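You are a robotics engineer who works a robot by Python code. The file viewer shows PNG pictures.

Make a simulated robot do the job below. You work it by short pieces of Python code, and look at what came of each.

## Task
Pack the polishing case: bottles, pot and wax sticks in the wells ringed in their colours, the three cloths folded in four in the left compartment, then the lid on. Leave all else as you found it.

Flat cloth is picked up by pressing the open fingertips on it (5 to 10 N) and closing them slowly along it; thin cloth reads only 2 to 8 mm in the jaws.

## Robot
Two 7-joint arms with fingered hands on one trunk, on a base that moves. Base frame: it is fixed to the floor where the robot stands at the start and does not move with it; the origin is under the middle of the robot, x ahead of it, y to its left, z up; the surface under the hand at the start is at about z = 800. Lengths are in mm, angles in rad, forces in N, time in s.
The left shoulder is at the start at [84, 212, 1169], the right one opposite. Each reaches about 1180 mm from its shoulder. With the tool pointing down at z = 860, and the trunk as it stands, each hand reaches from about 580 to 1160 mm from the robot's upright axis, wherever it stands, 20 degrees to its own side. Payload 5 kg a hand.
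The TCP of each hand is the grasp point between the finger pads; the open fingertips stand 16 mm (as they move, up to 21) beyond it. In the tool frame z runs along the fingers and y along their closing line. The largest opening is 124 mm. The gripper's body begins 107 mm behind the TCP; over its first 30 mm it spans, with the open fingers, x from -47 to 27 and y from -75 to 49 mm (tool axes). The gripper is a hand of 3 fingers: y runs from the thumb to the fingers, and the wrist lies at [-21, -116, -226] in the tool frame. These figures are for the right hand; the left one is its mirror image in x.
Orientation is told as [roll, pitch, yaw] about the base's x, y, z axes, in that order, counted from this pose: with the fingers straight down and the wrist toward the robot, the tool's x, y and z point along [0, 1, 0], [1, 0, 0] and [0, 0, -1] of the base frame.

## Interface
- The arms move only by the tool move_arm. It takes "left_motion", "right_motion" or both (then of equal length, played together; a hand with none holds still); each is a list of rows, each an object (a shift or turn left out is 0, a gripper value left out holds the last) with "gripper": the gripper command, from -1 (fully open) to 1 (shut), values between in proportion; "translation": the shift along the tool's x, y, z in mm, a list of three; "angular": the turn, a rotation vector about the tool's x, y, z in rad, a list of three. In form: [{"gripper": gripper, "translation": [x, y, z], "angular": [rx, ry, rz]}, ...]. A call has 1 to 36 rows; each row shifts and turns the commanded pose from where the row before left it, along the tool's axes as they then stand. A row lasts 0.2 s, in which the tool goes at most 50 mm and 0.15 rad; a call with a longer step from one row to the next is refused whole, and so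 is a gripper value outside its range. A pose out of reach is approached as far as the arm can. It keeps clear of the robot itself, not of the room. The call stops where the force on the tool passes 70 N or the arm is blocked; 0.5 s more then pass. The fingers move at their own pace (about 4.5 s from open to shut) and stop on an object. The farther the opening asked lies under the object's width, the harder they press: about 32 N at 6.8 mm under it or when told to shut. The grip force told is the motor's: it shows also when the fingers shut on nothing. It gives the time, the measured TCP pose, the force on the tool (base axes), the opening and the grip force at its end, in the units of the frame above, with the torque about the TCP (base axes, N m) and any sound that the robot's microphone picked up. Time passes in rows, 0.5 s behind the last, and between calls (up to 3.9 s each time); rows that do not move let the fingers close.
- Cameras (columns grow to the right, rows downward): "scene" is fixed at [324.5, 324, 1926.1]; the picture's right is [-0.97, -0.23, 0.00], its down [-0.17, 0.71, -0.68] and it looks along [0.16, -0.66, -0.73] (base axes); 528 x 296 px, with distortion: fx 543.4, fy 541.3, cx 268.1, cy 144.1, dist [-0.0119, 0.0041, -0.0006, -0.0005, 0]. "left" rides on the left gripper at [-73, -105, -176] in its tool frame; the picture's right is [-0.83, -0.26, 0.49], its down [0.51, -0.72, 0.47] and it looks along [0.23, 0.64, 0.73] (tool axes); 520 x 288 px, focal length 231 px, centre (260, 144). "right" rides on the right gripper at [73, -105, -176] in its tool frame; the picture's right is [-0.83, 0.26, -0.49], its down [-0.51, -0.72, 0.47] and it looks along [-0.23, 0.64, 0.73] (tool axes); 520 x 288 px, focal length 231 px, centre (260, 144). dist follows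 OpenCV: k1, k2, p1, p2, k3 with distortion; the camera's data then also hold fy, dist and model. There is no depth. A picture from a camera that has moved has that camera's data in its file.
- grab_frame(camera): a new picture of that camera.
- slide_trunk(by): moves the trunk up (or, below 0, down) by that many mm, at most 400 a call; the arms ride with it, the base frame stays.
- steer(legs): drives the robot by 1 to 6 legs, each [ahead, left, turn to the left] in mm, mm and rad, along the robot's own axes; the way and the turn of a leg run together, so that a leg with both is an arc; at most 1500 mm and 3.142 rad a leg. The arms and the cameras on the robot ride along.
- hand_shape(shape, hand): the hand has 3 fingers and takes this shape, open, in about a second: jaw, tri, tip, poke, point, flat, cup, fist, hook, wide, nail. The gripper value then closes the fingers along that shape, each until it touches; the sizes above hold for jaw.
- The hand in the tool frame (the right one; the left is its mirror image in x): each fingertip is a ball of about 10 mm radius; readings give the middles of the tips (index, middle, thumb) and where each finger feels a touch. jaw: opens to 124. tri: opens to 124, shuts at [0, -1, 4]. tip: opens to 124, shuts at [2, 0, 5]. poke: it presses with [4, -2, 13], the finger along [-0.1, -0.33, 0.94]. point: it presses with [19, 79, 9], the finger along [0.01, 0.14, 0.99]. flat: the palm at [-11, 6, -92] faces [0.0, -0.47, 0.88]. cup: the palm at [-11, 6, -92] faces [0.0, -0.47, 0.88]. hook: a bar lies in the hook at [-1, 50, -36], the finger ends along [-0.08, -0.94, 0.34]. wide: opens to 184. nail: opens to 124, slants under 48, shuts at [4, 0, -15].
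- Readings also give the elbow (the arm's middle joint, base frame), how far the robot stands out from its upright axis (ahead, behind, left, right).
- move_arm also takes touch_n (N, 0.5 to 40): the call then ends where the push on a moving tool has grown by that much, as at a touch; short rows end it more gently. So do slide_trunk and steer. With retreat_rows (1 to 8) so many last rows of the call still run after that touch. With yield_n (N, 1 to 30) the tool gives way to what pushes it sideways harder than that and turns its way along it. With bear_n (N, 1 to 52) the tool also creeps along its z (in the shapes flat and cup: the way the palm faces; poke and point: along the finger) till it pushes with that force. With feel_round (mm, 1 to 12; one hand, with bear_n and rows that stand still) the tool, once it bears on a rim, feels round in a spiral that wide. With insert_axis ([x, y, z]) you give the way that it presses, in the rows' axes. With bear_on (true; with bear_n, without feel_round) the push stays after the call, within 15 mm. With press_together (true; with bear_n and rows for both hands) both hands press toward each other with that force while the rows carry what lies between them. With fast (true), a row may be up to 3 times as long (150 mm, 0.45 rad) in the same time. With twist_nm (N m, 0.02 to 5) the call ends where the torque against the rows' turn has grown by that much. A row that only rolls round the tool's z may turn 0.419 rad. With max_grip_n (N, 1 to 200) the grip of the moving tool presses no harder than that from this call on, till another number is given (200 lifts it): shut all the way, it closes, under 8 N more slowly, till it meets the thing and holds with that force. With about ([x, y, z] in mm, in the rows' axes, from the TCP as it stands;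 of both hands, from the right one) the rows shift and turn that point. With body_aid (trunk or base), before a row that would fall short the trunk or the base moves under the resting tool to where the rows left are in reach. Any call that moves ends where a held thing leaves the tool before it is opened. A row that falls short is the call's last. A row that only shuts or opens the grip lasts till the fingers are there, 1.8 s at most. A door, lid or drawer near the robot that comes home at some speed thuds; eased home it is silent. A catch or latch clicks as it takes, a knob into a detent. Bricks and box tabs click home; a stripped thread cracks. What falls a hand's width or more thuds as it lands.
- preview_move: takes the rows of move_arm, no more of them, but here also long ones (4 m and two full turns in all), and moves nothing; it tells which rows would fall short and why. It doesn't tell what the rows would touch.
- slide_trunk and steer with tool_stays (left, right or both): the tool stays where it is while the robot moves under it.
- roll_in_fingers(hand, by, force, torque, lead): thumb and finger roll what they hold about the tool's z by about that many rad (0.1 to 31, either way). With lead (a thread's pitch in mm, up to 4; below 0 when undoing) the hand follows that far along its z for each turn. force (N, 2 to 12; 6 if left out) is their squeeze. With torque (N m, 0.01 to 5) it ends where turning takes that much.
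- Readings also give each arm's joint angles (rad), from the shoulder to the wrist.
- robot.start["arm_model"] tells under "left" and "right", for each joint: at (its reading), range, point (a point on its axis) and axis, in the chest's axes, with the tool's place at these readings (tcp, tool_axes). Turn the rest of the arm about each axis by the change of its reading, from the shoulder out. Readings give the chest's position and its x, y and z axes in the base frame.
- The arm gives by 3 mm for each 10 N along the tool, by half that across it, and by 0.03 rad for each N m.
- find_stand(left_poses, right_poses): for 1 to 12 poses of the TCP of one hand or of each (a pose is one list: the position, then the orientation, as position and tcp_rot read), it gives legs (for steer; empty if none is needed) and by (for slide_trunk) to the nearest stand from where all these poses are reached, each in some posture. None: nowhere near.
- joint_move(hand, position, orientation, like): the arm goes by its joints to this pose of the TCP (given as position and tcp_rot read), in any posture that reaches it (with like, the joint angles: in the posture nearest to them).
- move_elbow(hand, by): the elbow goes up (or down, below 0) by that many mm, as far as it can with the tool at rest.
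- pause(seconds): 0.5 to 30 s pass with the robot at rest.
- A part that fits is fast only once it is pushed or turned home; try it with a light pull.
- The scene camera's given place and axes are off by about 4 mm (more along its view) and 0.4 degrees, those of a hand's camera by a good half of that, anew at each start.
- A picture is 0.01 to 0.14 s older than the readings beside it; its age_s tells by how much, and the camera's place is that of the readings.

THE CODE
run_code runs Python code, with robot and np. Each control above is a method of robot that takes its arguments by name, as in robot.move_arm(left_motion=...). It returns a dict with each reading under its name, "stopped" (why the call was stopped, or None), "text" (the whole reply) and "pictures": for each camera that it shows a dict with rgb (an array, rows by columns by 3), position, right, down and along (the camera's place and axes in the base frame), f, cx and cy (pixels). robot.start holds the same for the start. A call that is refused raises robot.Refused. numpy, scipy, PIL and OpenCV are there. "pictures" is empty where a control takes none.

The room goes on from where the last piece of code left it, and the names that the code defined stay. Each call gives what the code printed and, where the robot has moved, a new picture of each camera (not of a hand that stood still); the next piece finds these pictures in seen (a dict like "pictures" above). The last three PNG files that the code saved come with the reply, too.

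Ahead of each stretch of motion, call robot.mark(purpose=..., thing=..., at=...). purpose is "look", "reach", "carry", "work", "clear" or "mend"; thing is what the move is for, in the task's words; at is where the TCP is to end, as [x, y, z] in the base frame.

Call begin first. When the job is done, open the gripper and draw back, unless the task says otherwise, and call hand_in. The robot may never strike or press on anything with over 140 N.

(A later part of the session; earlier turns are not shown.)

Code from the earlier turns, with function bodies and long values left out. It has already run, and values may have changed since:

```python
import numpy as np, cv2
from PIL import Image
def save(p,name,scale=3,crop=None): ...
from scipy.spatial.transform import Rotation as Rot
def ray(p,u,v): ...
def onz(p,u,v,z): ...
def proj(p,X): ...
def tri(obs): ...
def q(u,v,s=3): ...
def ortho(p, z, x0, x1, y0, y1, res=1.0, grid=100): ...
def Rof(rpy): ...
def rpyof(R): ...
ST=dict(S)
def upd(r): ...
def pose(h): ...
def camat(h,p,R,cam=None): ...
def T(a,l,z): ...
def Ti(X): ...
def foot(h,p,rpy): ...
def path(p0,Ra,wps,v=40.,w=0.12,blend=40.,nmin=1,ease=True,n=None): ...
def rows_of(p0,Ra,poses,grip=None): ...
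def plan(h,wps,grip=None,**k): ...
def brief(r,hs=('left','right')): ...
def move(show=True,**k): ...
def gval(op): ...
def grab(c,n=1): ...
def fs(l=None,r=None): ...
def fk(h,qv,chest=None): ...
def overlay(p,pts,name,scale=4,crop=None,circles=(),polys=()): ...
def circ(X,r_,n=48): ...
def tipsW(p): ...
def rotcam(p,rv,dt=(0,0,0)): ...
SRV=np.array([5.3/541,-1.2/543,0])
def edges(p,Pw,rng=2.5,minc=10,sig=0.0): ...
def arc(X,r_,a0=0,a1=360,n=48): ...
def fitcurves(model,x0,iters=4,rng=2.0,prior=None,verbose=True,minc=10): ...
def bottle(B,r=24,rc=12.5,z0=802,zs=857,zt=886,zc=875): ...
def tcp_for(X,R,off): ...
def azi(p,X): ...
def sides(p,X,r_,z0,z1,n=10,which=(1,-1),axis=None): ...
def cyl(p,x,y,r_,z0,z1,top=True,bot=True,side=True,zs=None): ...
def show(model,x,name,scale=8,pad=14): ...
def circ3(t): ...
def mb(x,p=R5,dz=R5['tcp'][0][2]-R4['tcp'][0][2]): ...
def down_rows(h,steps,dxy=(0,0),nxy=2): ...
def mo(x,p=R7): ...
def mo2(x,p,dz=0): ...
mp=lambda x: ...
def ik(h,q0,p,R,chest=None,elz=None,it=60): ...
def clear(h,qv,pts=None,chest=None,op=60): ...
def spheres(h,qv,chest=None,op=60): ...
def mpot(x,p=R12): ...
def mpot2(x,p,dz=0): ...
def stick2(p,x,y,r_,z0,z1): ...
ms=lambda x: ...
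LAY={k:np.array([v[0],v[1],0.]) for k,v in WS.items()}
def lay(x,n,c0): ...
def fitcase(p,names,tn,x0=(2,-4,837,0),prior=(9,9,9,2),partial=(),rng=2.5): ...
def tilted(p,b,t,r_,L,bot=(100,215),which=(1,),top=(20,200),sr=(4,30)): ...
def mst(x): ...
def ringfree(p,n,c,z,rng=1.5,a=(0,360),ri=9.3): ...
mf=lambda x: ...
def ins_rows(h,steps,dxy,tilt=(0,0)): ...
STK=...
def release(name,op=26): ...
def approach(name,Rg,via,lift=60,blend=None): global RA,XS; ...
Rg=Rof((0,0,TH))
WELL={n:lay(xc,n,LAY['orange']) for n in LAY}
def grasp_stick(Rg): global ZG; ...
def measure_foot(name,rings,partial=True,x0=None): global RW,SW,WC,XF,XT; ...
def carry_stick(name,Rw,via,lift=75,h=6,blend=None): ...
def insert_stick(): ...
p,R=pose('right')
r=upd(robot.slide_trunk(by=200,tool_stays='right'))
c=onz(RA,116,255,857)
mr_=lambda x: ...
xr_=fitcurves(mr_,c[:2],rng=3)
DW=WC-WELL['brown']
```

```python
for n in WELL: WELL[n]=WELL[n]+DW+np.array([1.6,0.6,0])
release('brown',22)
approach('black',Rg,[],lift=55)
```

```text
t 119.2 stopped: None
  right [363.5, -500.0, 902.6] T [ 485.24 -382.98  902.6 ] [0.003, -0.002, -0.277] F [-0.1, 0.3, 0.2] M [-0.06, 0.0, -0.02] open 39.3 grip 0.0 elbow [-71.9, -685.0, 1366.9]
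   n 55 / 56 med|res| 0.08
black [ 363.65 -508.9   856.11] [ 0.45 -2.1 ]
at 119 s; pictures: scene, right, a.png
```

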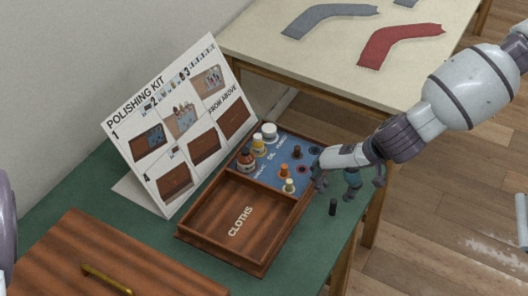

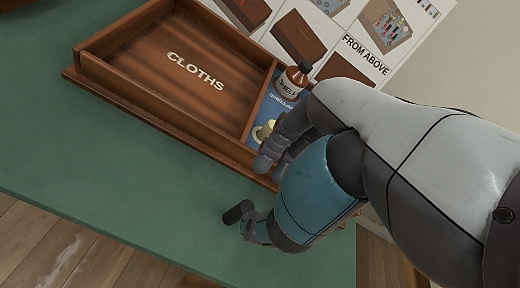

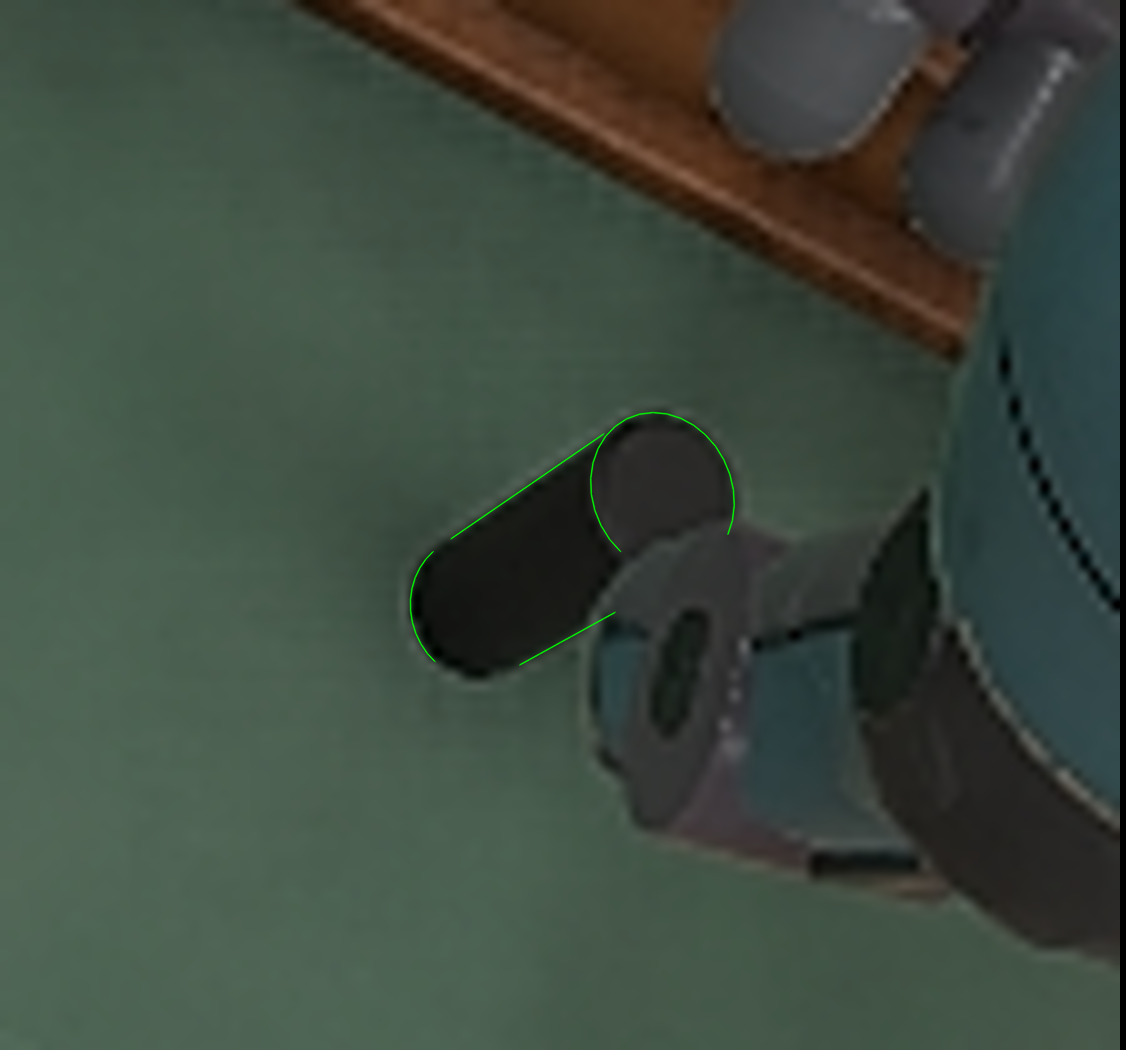

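```python
if grasp_stick(Rg):
    carry_stick('black',Rg,[],lift=78)
    w=WELL['black']-[1.6,0.6,0]
    measure_foot('black',['red'],x0=(w[0]-LAY['black'][0],w[1]-LAY['black'][1],833.9,1.6))
```

```text
t 122.1 stopped: None
  right [364.0, -503.0, 849.6] T [ 486.53 -385.74  849.6 ] [-0.007, 0.002, -0.279] F [0.1, 0.0, 0.0] M [-0.01, 0.02, 0.0] open 9.2 grip 5.9 elbow [-22.0, -690.9, 1365.0]
[[8.5, 11.9, 5.2], [-16.3, 13.5, 5.1], [0.5, -15.5, 2.5]] [[1.9, 6.9, 5.2], [-11.0, 8.4, 4.5], [-2.3, -7.1, 2.8]]
t 124.6 stopped: None
  right [445.2, -676.5, 885.7] T [ 611.65 -530.79  885.7 ] [0.007, 0.0, -0.269] F [0.0, 0.2, 0.1] M [-0.04, 0.01, -0.01] open 10.1 grip 5.4 elbow [-26.1, -691.2, 1378.1]
[[9.0, 11.4, 3.9], [-15.6, 13.4, 4.9], [0.5, -15.5, 2.5]] [[2.2, 7.1, 5.9], [-10.9, 7.3, 3.8], [-1.7, -7.4, 3.5]]
   n 60 / 60 med|res| 0.08
case [  7.86  -6.98 834.55   1.5   -0.09] [ 443.7  -683.59  834.55]
   n 20 / 24 med|res| 0.27
foot height 5.051335177318947 predicted [1.78 1.34] fit [0.19 3.43]
   n 12 / 18 med|res| 0.33
tilt [-1.38  0.51]
at 125 s; pictures: scene, right, a.png
```

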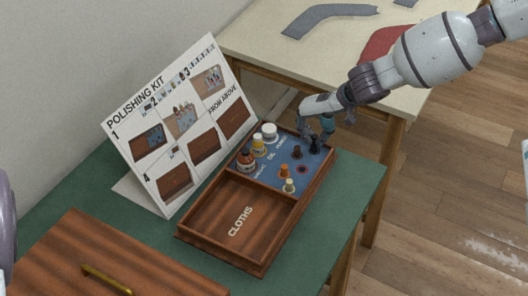

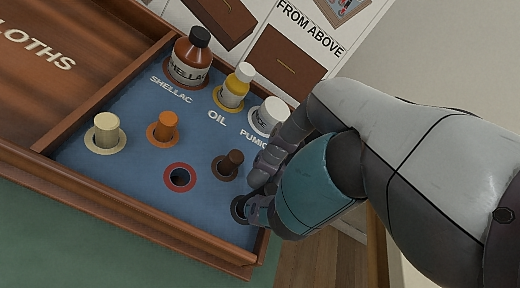

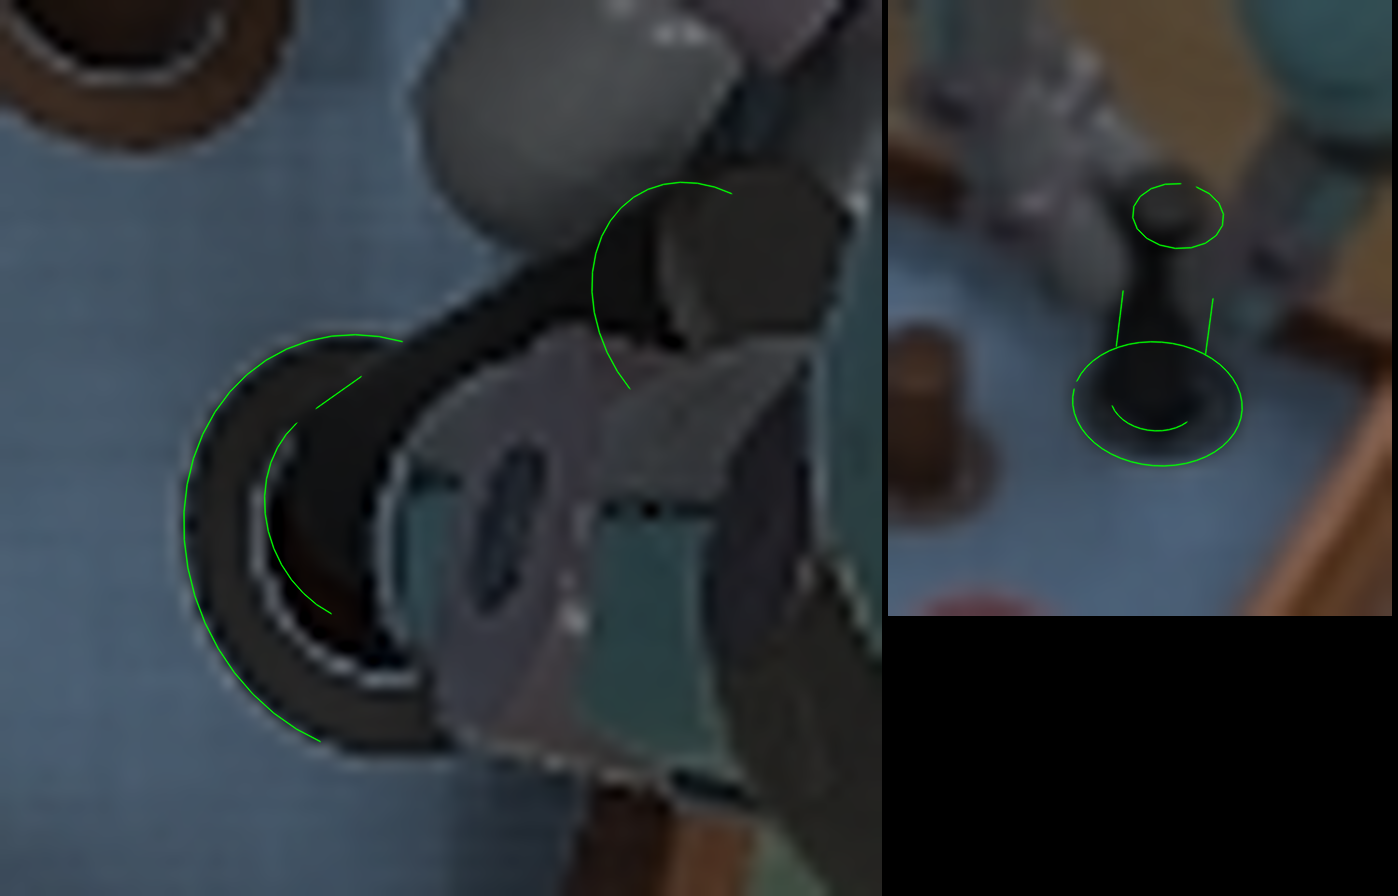

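```python
def grabf(c,n):
    ims=[robot.grab_frame(camera=c)['pictures'][c]['rgb'].astype(float) for i in range(n)];return np.mean(ims,0)
f=grabf('right',30);RB=dict(RW);RB['rgb']=np.clip(f*5,0,255).astype(np.uint8)
f=grabf('scene',30);SB=dict(SW);SB['rgb']=np.clip(f*3.5,0,255).astype(np.uint8)
ft=5.05
mf=lambda x:tilted(RB,WC+[x[0],x[1],ft],(0,0),8.6,52,top=None,sr=(4,22))
XF=fitcurves(mf,[2,1.3],rng=1.2,minc=4);print(XF)
mt=lambda x:tilted(RB,WC+[XF[0],XF[1],ft],x,8.6,52,top=(40,190),sr=(2,10))[-1:]
XT=fitcurves(mt,[0,-1],rng=1.5,minc=4);print('tilt',XT)
ws=LAY['orange']+Rot.from_rotvec([0,0,0.0173]).apply(LAY['black']-LAY['orange'])+[3.88,-2.3,835]
a=show(lambda _:mf(XF)+mt(XT)+[(RB,arc(WC,16.5))]+[(SB,arc(ws,16.5))]+tilted(SB,ws+[XF[0],XF[1],ft],XT,8.6,52,bot=(110,230),which=(1,-1),top=(0,360),sr=(14,30)),0,'a.png',14,8)
save(RB,'b.png',16,(222,175,282,232))
```

```text
n 20 / 24 med|res| 0.19
[1.94 1.65]
   n 13 / 18 med|res| 0.28
tilt [ 0.26 -2.06]
at 125 s; pictures: a.png, b.png
```

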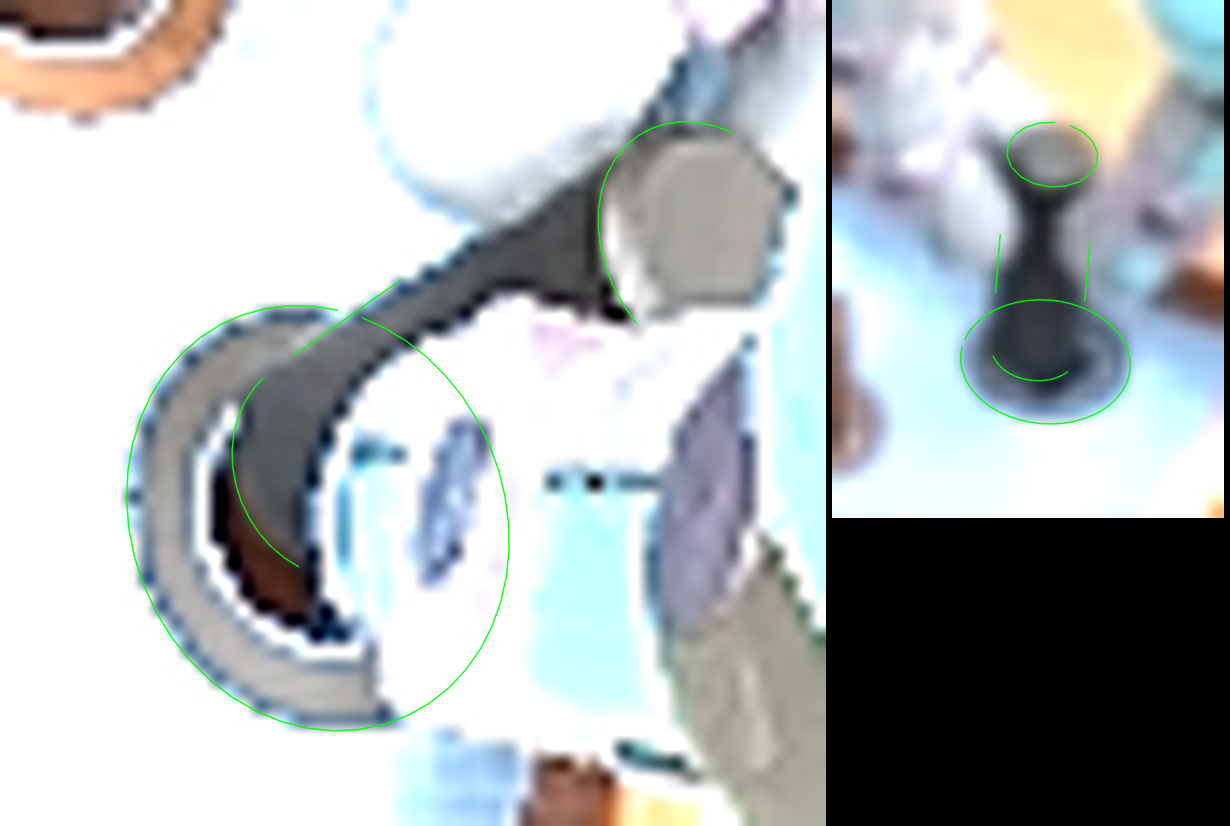

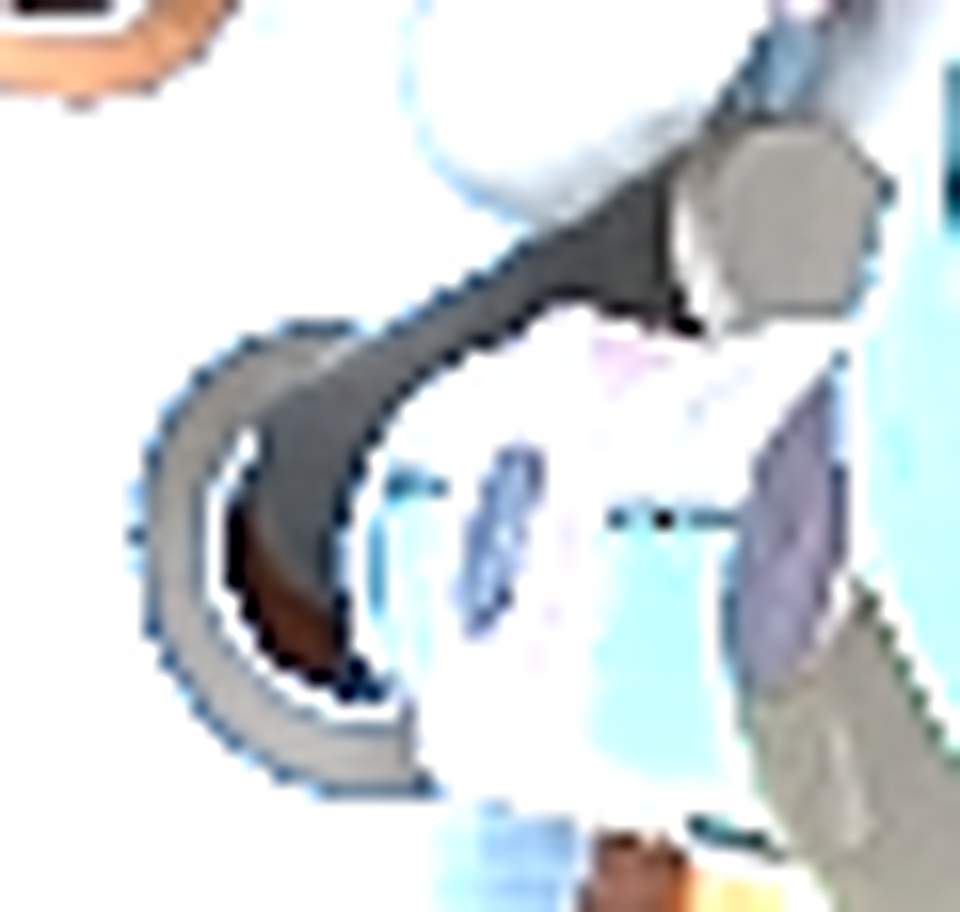

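```python
XF=np.array([2.2,1.6]);XT=np.array([0.2,-1.5])
insert_stick()
```

```text
t 128.4 stopped: None
  right [443.4, -678.2, 859.8] T [ 610.38 -532.91  859.8 ] [0.007, 0.0, -0.269] F [-0.1, 0.2, 0.8] M [-0.01, 0.03, 0.0] open 9.9 grip 5.6 elbow [-12.0, -691.1, 1371.0]
rise over grasp height 10.199999999999932
at 128 s; pictures: scene, right, a.png
```

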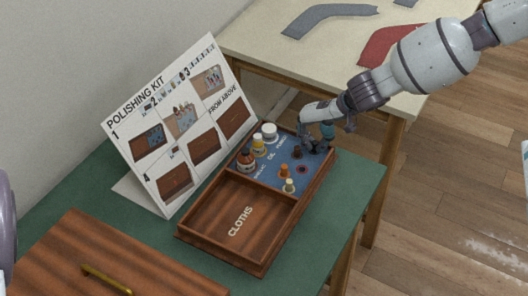

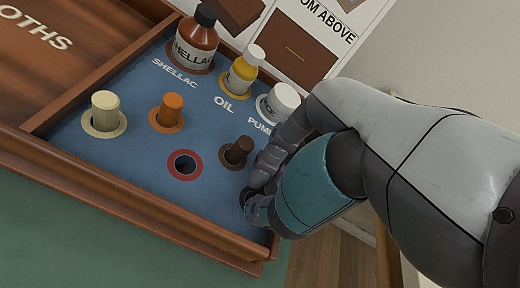

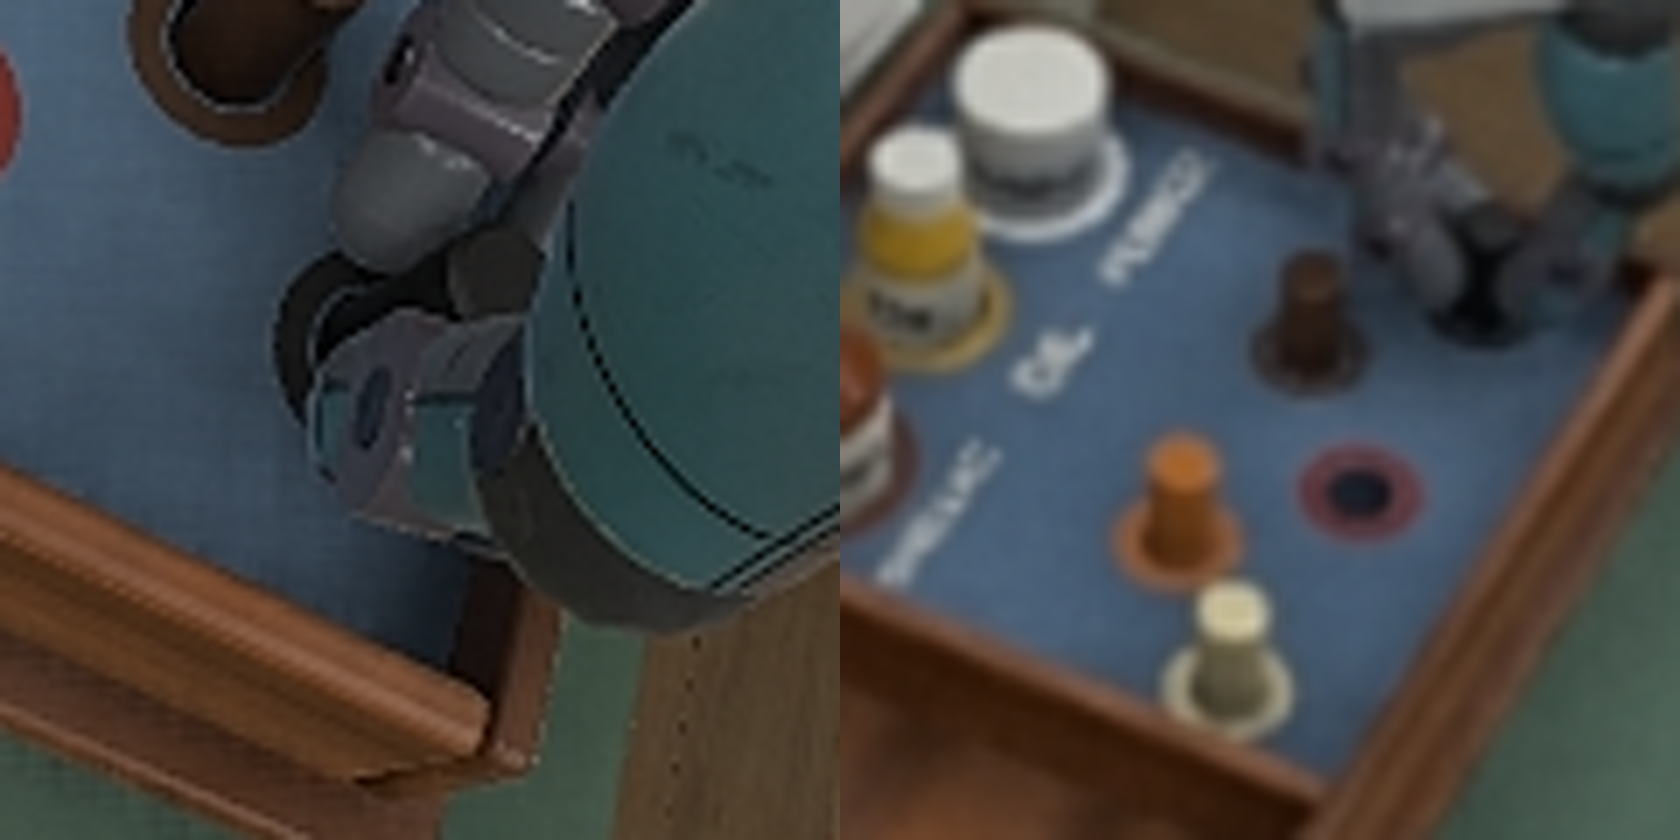

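```python
release('black',22)
STK['red']=np.array([449,-150.2,0]);Rr=Rof((0,0,-0.05))
approach('red',Rr,[],lift=62)
```

```text
t 133.8 stopped: None
  right [447.4, -143.1, 901.0] T [469.43 -16.69 901.  ] [-0.002, -0.002, -0.05] F [0.2, 0.6, 0.1] M [-0.1, 0.03, -0.04] open 38.2 grip 0.0 elbow [285.1, -581.2, 1253.9]
   n 54 / 56 med|res| 0.18
red [ 449.64 -149.11  856.57] [0.64 1.09]
at 134 s; pictures: scene, right, a.png
```

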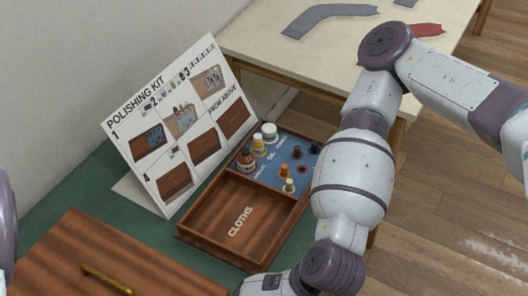

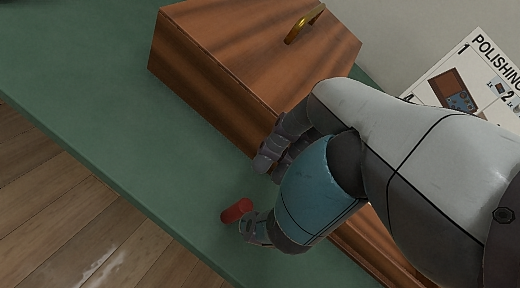

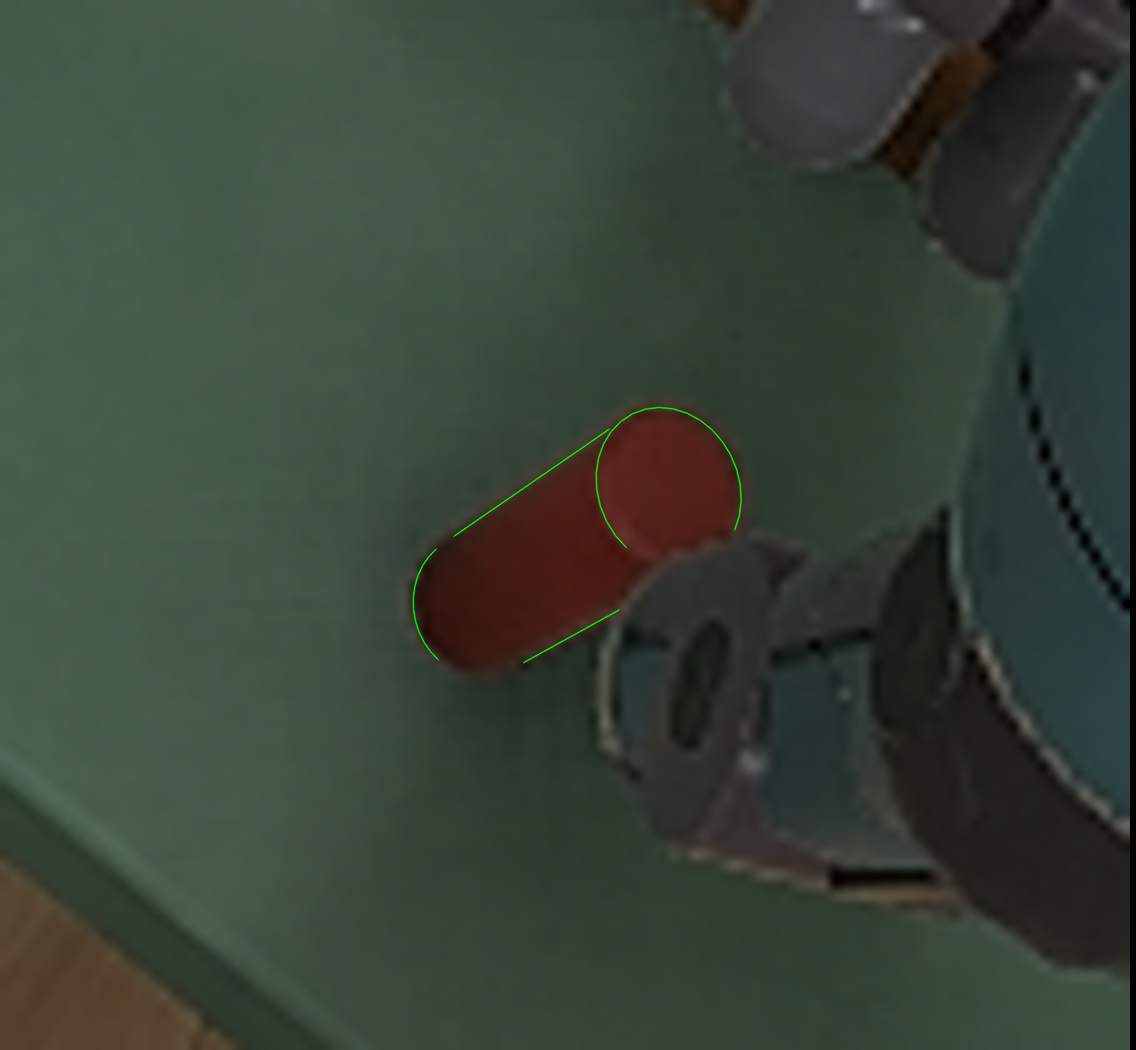

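```python
WELL['red']=WELL['red']-[1.2,0.8,0]
if grasp_stick(Rr):
    carry_stick('red',Rg,[],lift=84)
    w=WELL['red']
    measure_foot('red',['cream'],x0=(w[0]-LAY['red'][0],w[1]-LAY['red'][1],834.2,1.6))
```

```text
t 136.8 stopped: None
  right [448.6, -143.4, 850.6] T [470.67 -16.66 850.6 ] [0.0, -0.002, -0.05] F [0.2, 0.2, 0.8] M [-0.06, 0.06, -0.01] open 7.3 grip 6.0 elbow [285.0, -571.2, 1229.9]
[[9.1, 13.7, 5.0], [-16.6, 14.9, 4.2], [0.8, -14.4, 3.7]] [[1.4, 8.5, 5.0], [-10.4, 8.9, 5.2], [-2.0, -6.0, 3.1]]
t 140.7 stopped: None
  right [462.7, -604.0, 887.5] T [ 608.88 -456.26  887.5 ] [0.0, 0.002, -0.274] F [0.3, -0.1, 1.9] M [-0.06, -0.08, 0.0] open 8.8 grip 7.9 elbow [-2.0, -691.1, 1368.0]
[[8.5, 10.0, 4.3], [-16.6, 14.9, 4.2], [1.0, -13.7, 2.8]] [[0.8, 5.5, 3.7], [-11.9, 9.3, 5.1], [-3.1, -6.6, 2.8]]
   n 55 / 60 med|res| 0.07
case [  5.69  -6.28 835.79   1.73  -0.02] [ 462.39 -609.86  835.79]
   n 18 / 24 med|res| 0.20
foot height 4.609148811125465 predicted [ 0.38 -0.18] fit [-1.14 -1.38]
   n 16 / 18 med|res| 0.22
tilt [-0.49  0.73]
at 141 s; pictures: scene, right, a.png
```

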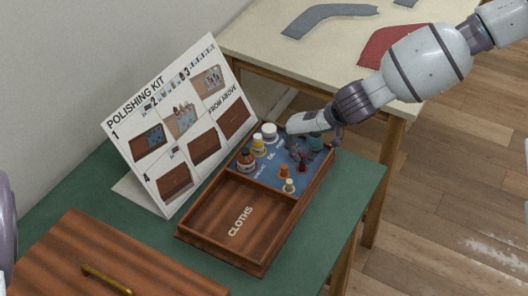

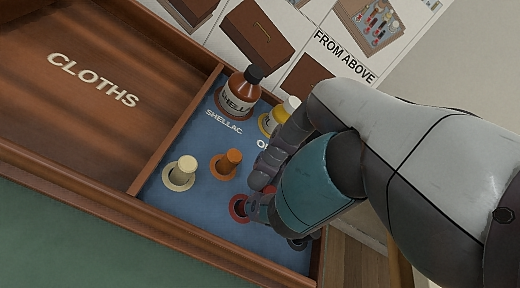

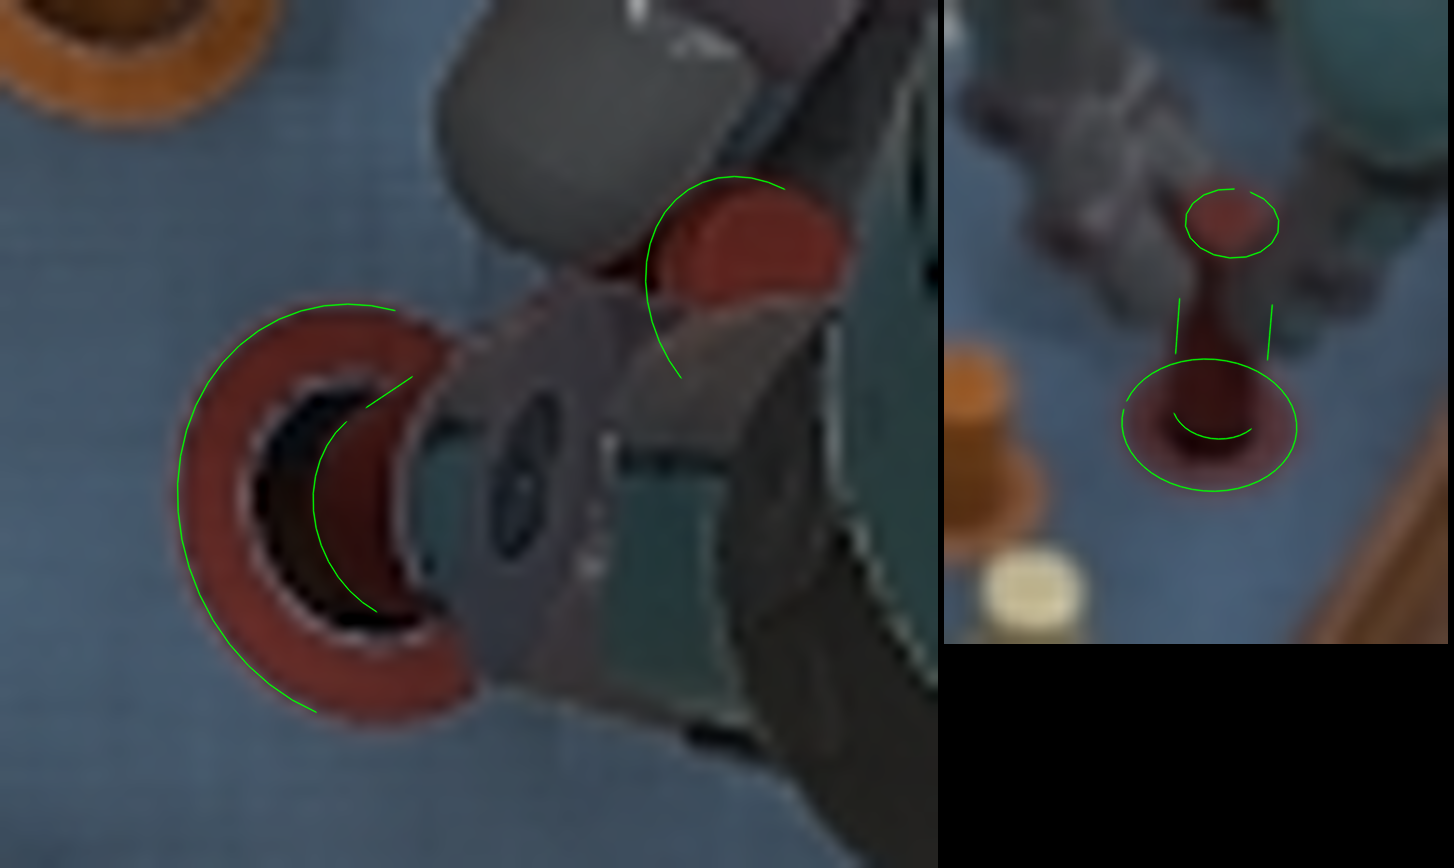

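```python
XF=np.array([-1.3,-1.1]);XT=np.array([0,0.]);WC=WC.copy();WC[2]=834.3
insert_stick()
```

```text
t 141.7 stopped: stopped in row 2 (right hand): the force on the tool changed by as much as was asked; the commanded pose now lies on the row's line, as far along as the tool got
  right [463.8, -603.8, 887.7] T [ 609.88 -455.77  887.7 ] [-0.002, 0.002, -0.274] F [-0.3, 0.4, 1.3] M [-0.05, -0.04, -0.01] open 9.0 grip 7.6 elbow [-2.0, -691.1, 1368.0]
rise over grasp height 37.10000000000002
at 142 s; pictures: scene, a.png
```

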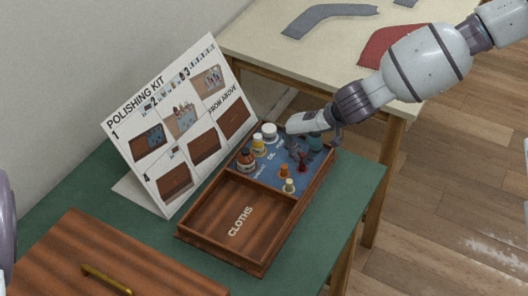

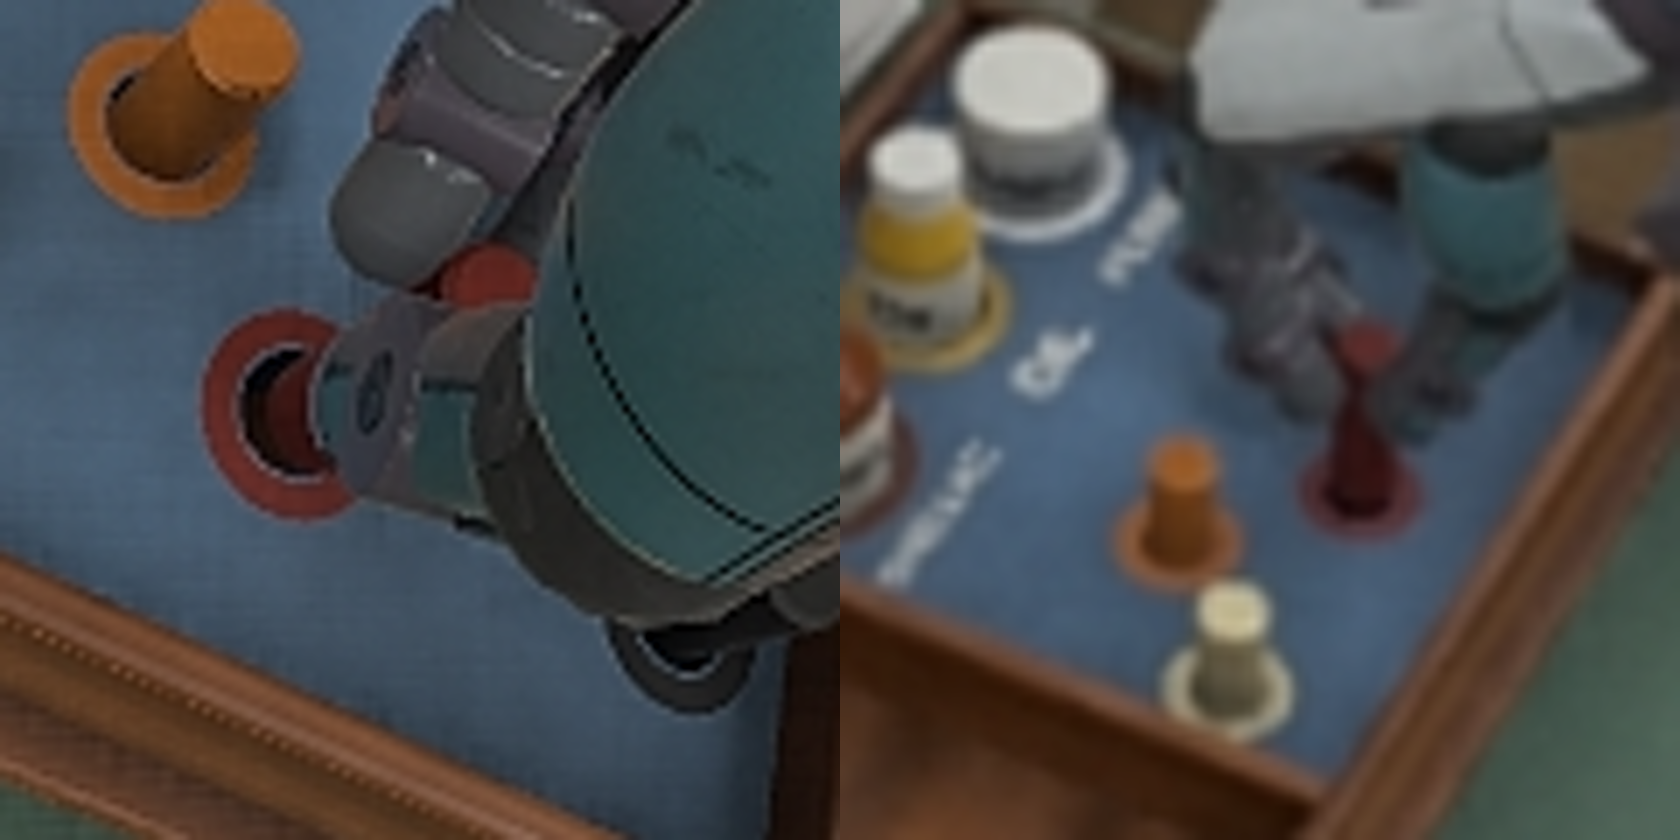

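```python
print(ST['right_fingertips'],ST.get('right_touch'))
w=WELL['red']
measure_foot('red',['cream'],x0=(w[0]-LAY['red'][0],w[1]-LAY['red'][1],834.2,1.6))
save(RW,'b.png',6,(150,60,400,288))
```

```text
[[8.5, 10.0, 4.3], [-16.6, 14.9, 4.2], [1.0, -13.7, 2.8]] [[0.8, 4.8, 3.9], [-12.3, 8.5, 4.3], [-3.8, -7.1, 3.6]]
   n 55 / 60 med|res| 0.09
case [  6.11  -6.51 835.24   1.94  -0.06] [ 462.81 -610.09  835.24]
   n 18 / 24 med|res| 0.39
foot height 5.36137651171191 predicted [1.03 0.16] fit [-0.51 -0.17]
   n 16 / 18 med|res| 0.25
tilt [-0.96  0.01]
at 142 s; pictures: a.png, b.png
```

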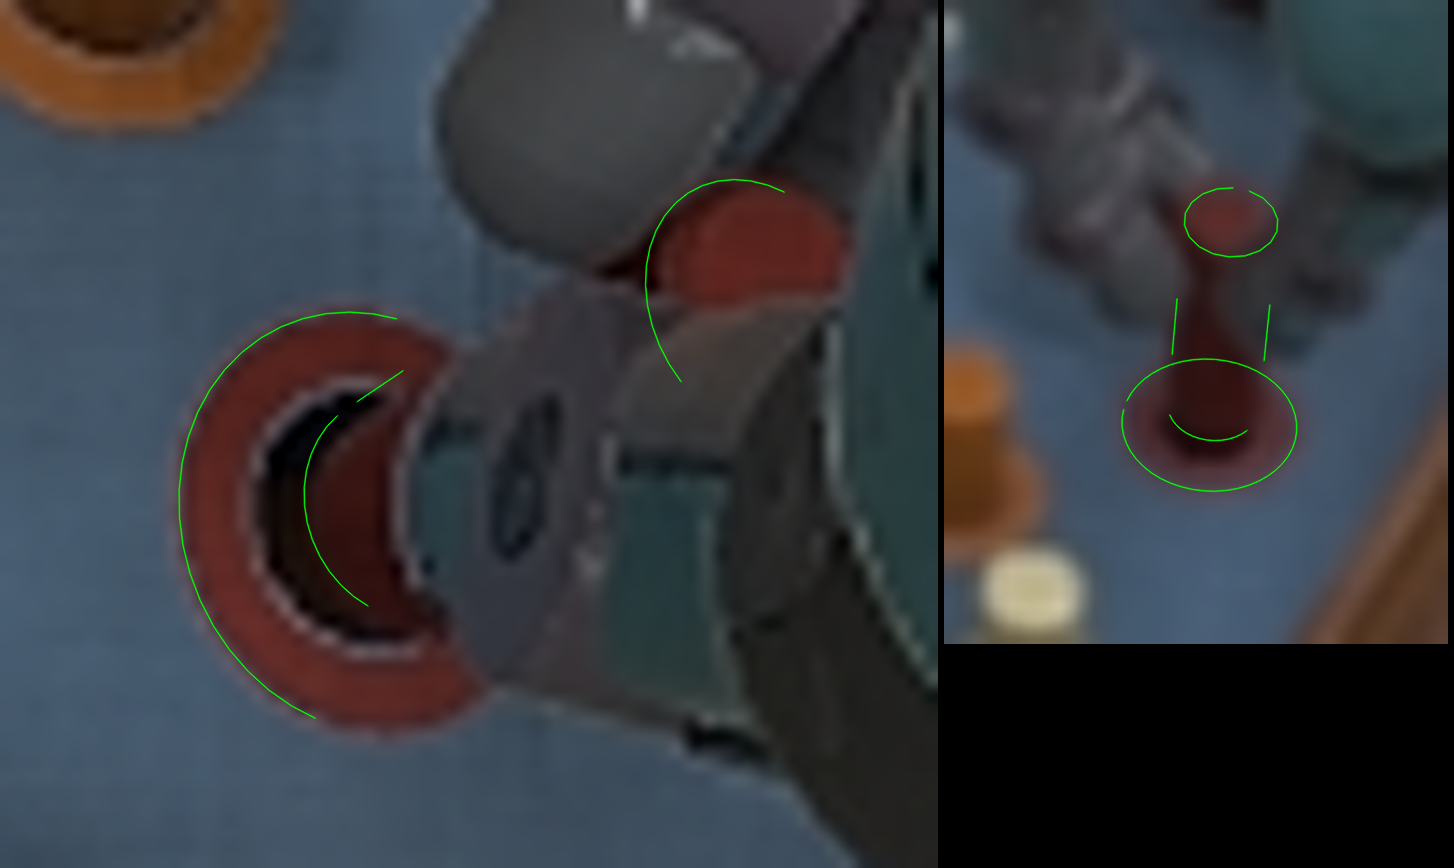

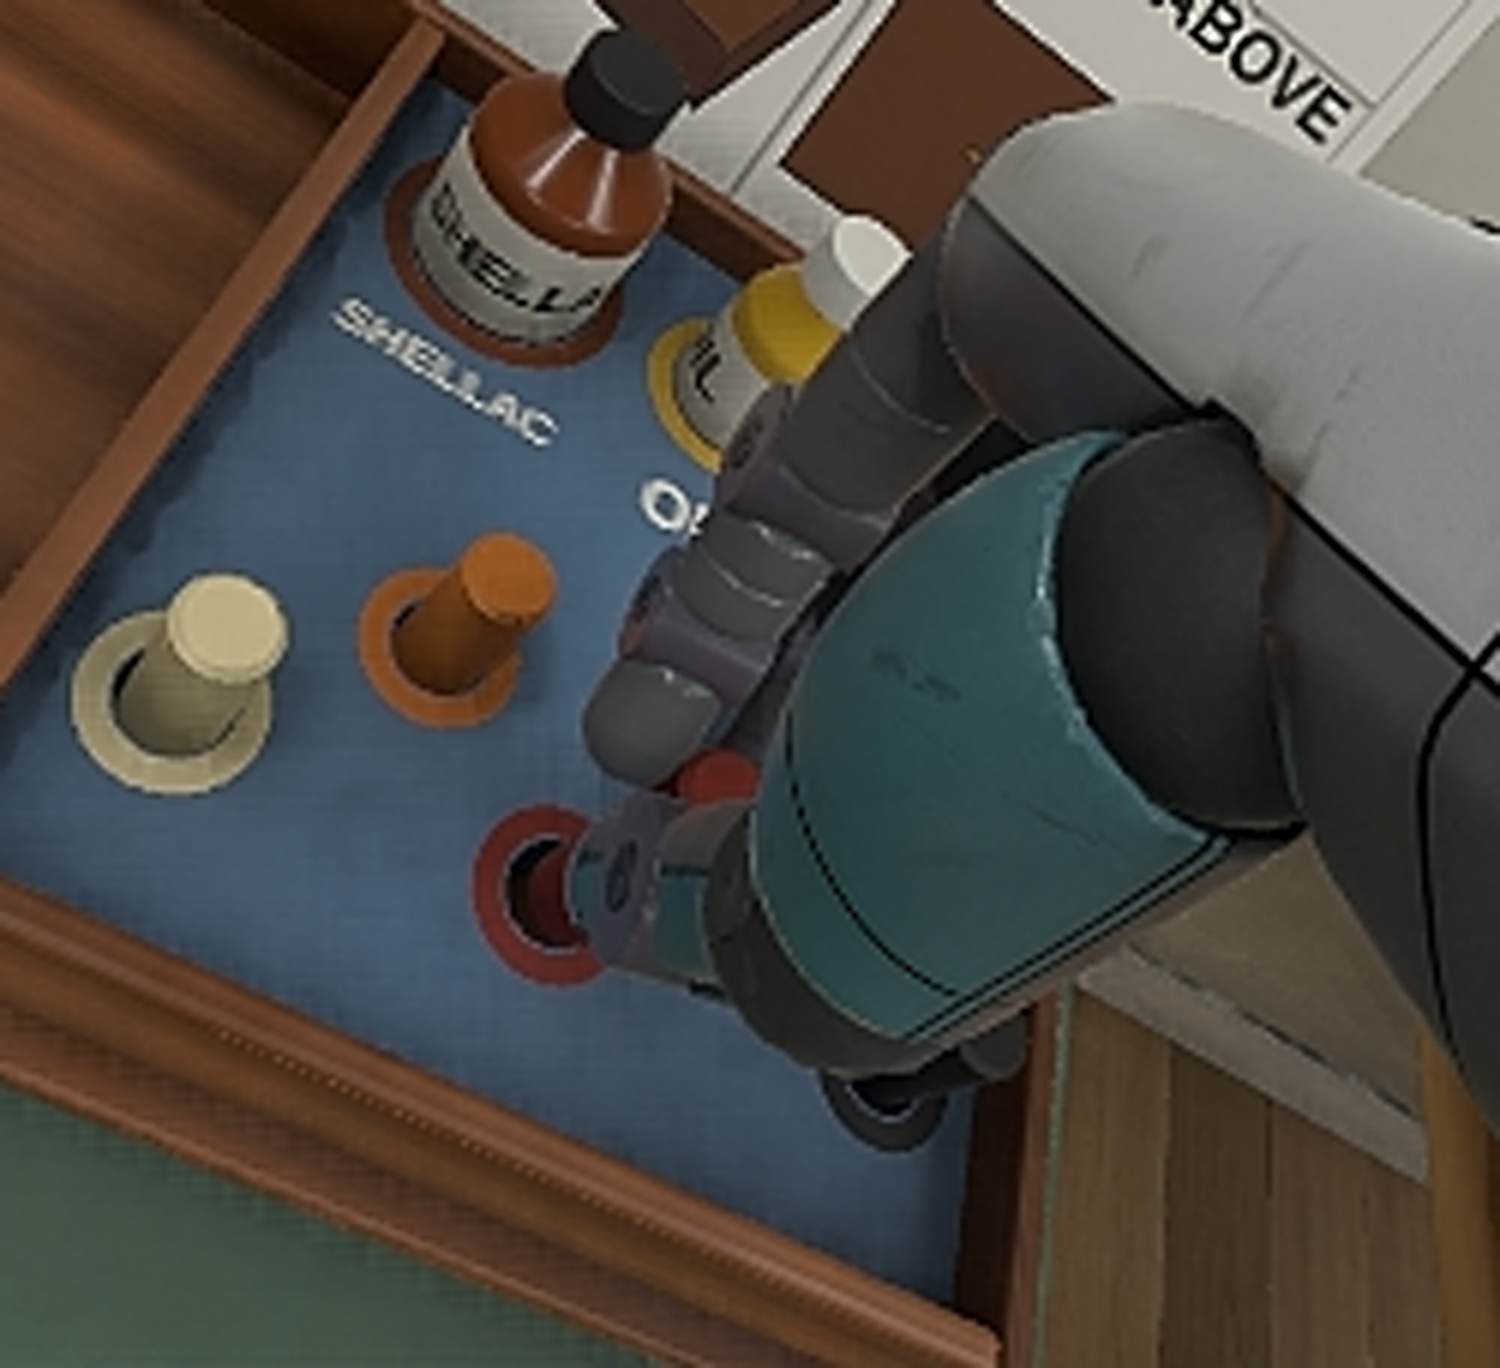

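```python
XF=np.array([-0.8,-0.6])
move(right_motion=ins_rows('right',[1.4,1.5,1.1,1.2,1.2,1.4,1.6,2,2.5,2.5,2.5,2,1.5,1.2,1,1,0.8],-XF,(0,0)),touch_n=4.5)
print('rise',ST['right_position'][2]-ZG)
R_=grab('right',3);S_=grab('scene',5)
a=cv2.resize(R_['rgb'][150:270,200:320],None,fx=7,fy=7,interpolation=cv2.INTER_CUBIC);b=cv2.resize(S_['rgb'][120:204,250:334],None,fx=10,fy=10,interpolation=cv2.INTER_CUBIC)
Image.fromarray(np.hstack([a,b])).save('a.png')
```

```text
t 142.9 stopped: stopped in row 4 (right hand): the force on the tool changed by as much as was asked; the commanded pose now lies on the row's line, as far along as the tool got
  right [464.1, -603.4, 886.6] T [ 610.07 -455.3   886.6 ] [0.0, 0.002, -0.274] F [-0.2, 0.5, -0.1] M [0.0, -0.01, 0.0] open 7.3 grip 7.6 elbow [-1.0, -691.1, 1367.9]
rise 36.0
at 143 s; pictures: scene, a.png
```

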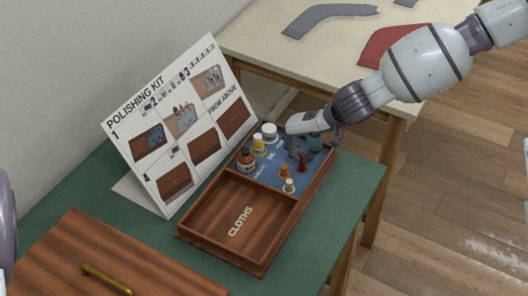

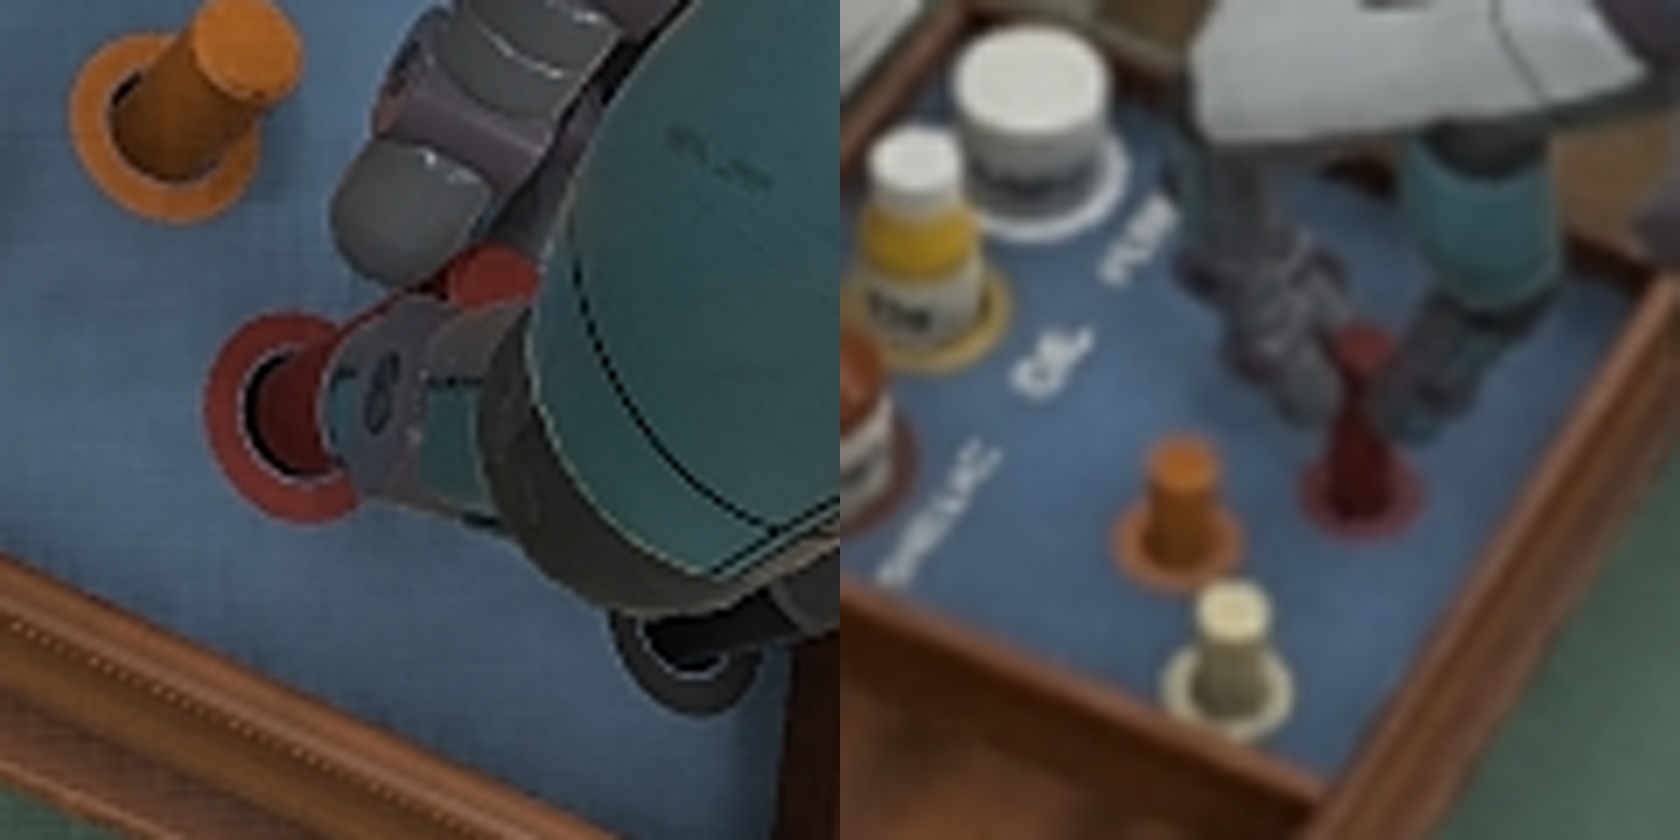

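```python
print(ST['right_fingertips'],ST.get('right_touch'))
RW=grab('right',16);SW=rotcam(grab('scene',16),SRV)
xc_,WC,mc=fitcase(RW,['cream'],'red',x0=(6,-6.5,834.5,1.8),prior=(9,9,.3,.3),partial=[('red',50,220)]);print(WC)
ft=RW['tcp'][0][2]-(ZG-803.5)-WC[2]
RB=dict(RW);g=RW['rgb'].astype(float);RB['rgb']=np.clip(np.dstack([(g[...,0]-g[...,1])*5]*3),0,255).astype(np.uint8)
mf=lambda x:tilted(RB,WC+[x[0],x[1],ft],(0,0),8.6,52,top=None,sr=(2,10))[:1]
XF=fitcurves(mf,[0,1],rng=1.5,minc=4);print(ft,XF)
ws=LAY['orange']+Rot.from_rotvec([0,0,0.0173]).apply(LAY['red']-LAY['orange'])+[3.88,-2.3,835]
RB2=dict(RW);RB2['rgb']=np.clip(g*2.2,0,255).astype(np.uint8);SB=dict(SW);SB['rgb']=np.clip(SW['rgb']*2.2,0,255).astype(np.uint8)
show(lambda _:[(RB2,mf(XF)[0][1]),(RB2,arc(WC,16.5)),(SB,arc(ws,16.5))]+tilted(SB,ws+[XF[0],XF[1],ft],(0,-1),8.6,52,bot=(110,230),which=(1,-1),top=(0,360),sr=(14,30)),0,'a.png',16,8);
```

```text
[[8.5, 10.0, 4.3], [-16.2, 16.1, 4.6], [-0.9, -14.0, 2.2]] [[0.4, 5.4, 4.4], [-12.8, 8.6, 4.9], [-4.3, -7.3, 3.7]]
   n 55 / 60 med|res| 0.08
[ 462.72 -610.29  835.12]
   n 14 / 14 med|res| 0.08
4.375162576225534 [-1.39  1.4 ]
at 143 s; pictures: a.png
```

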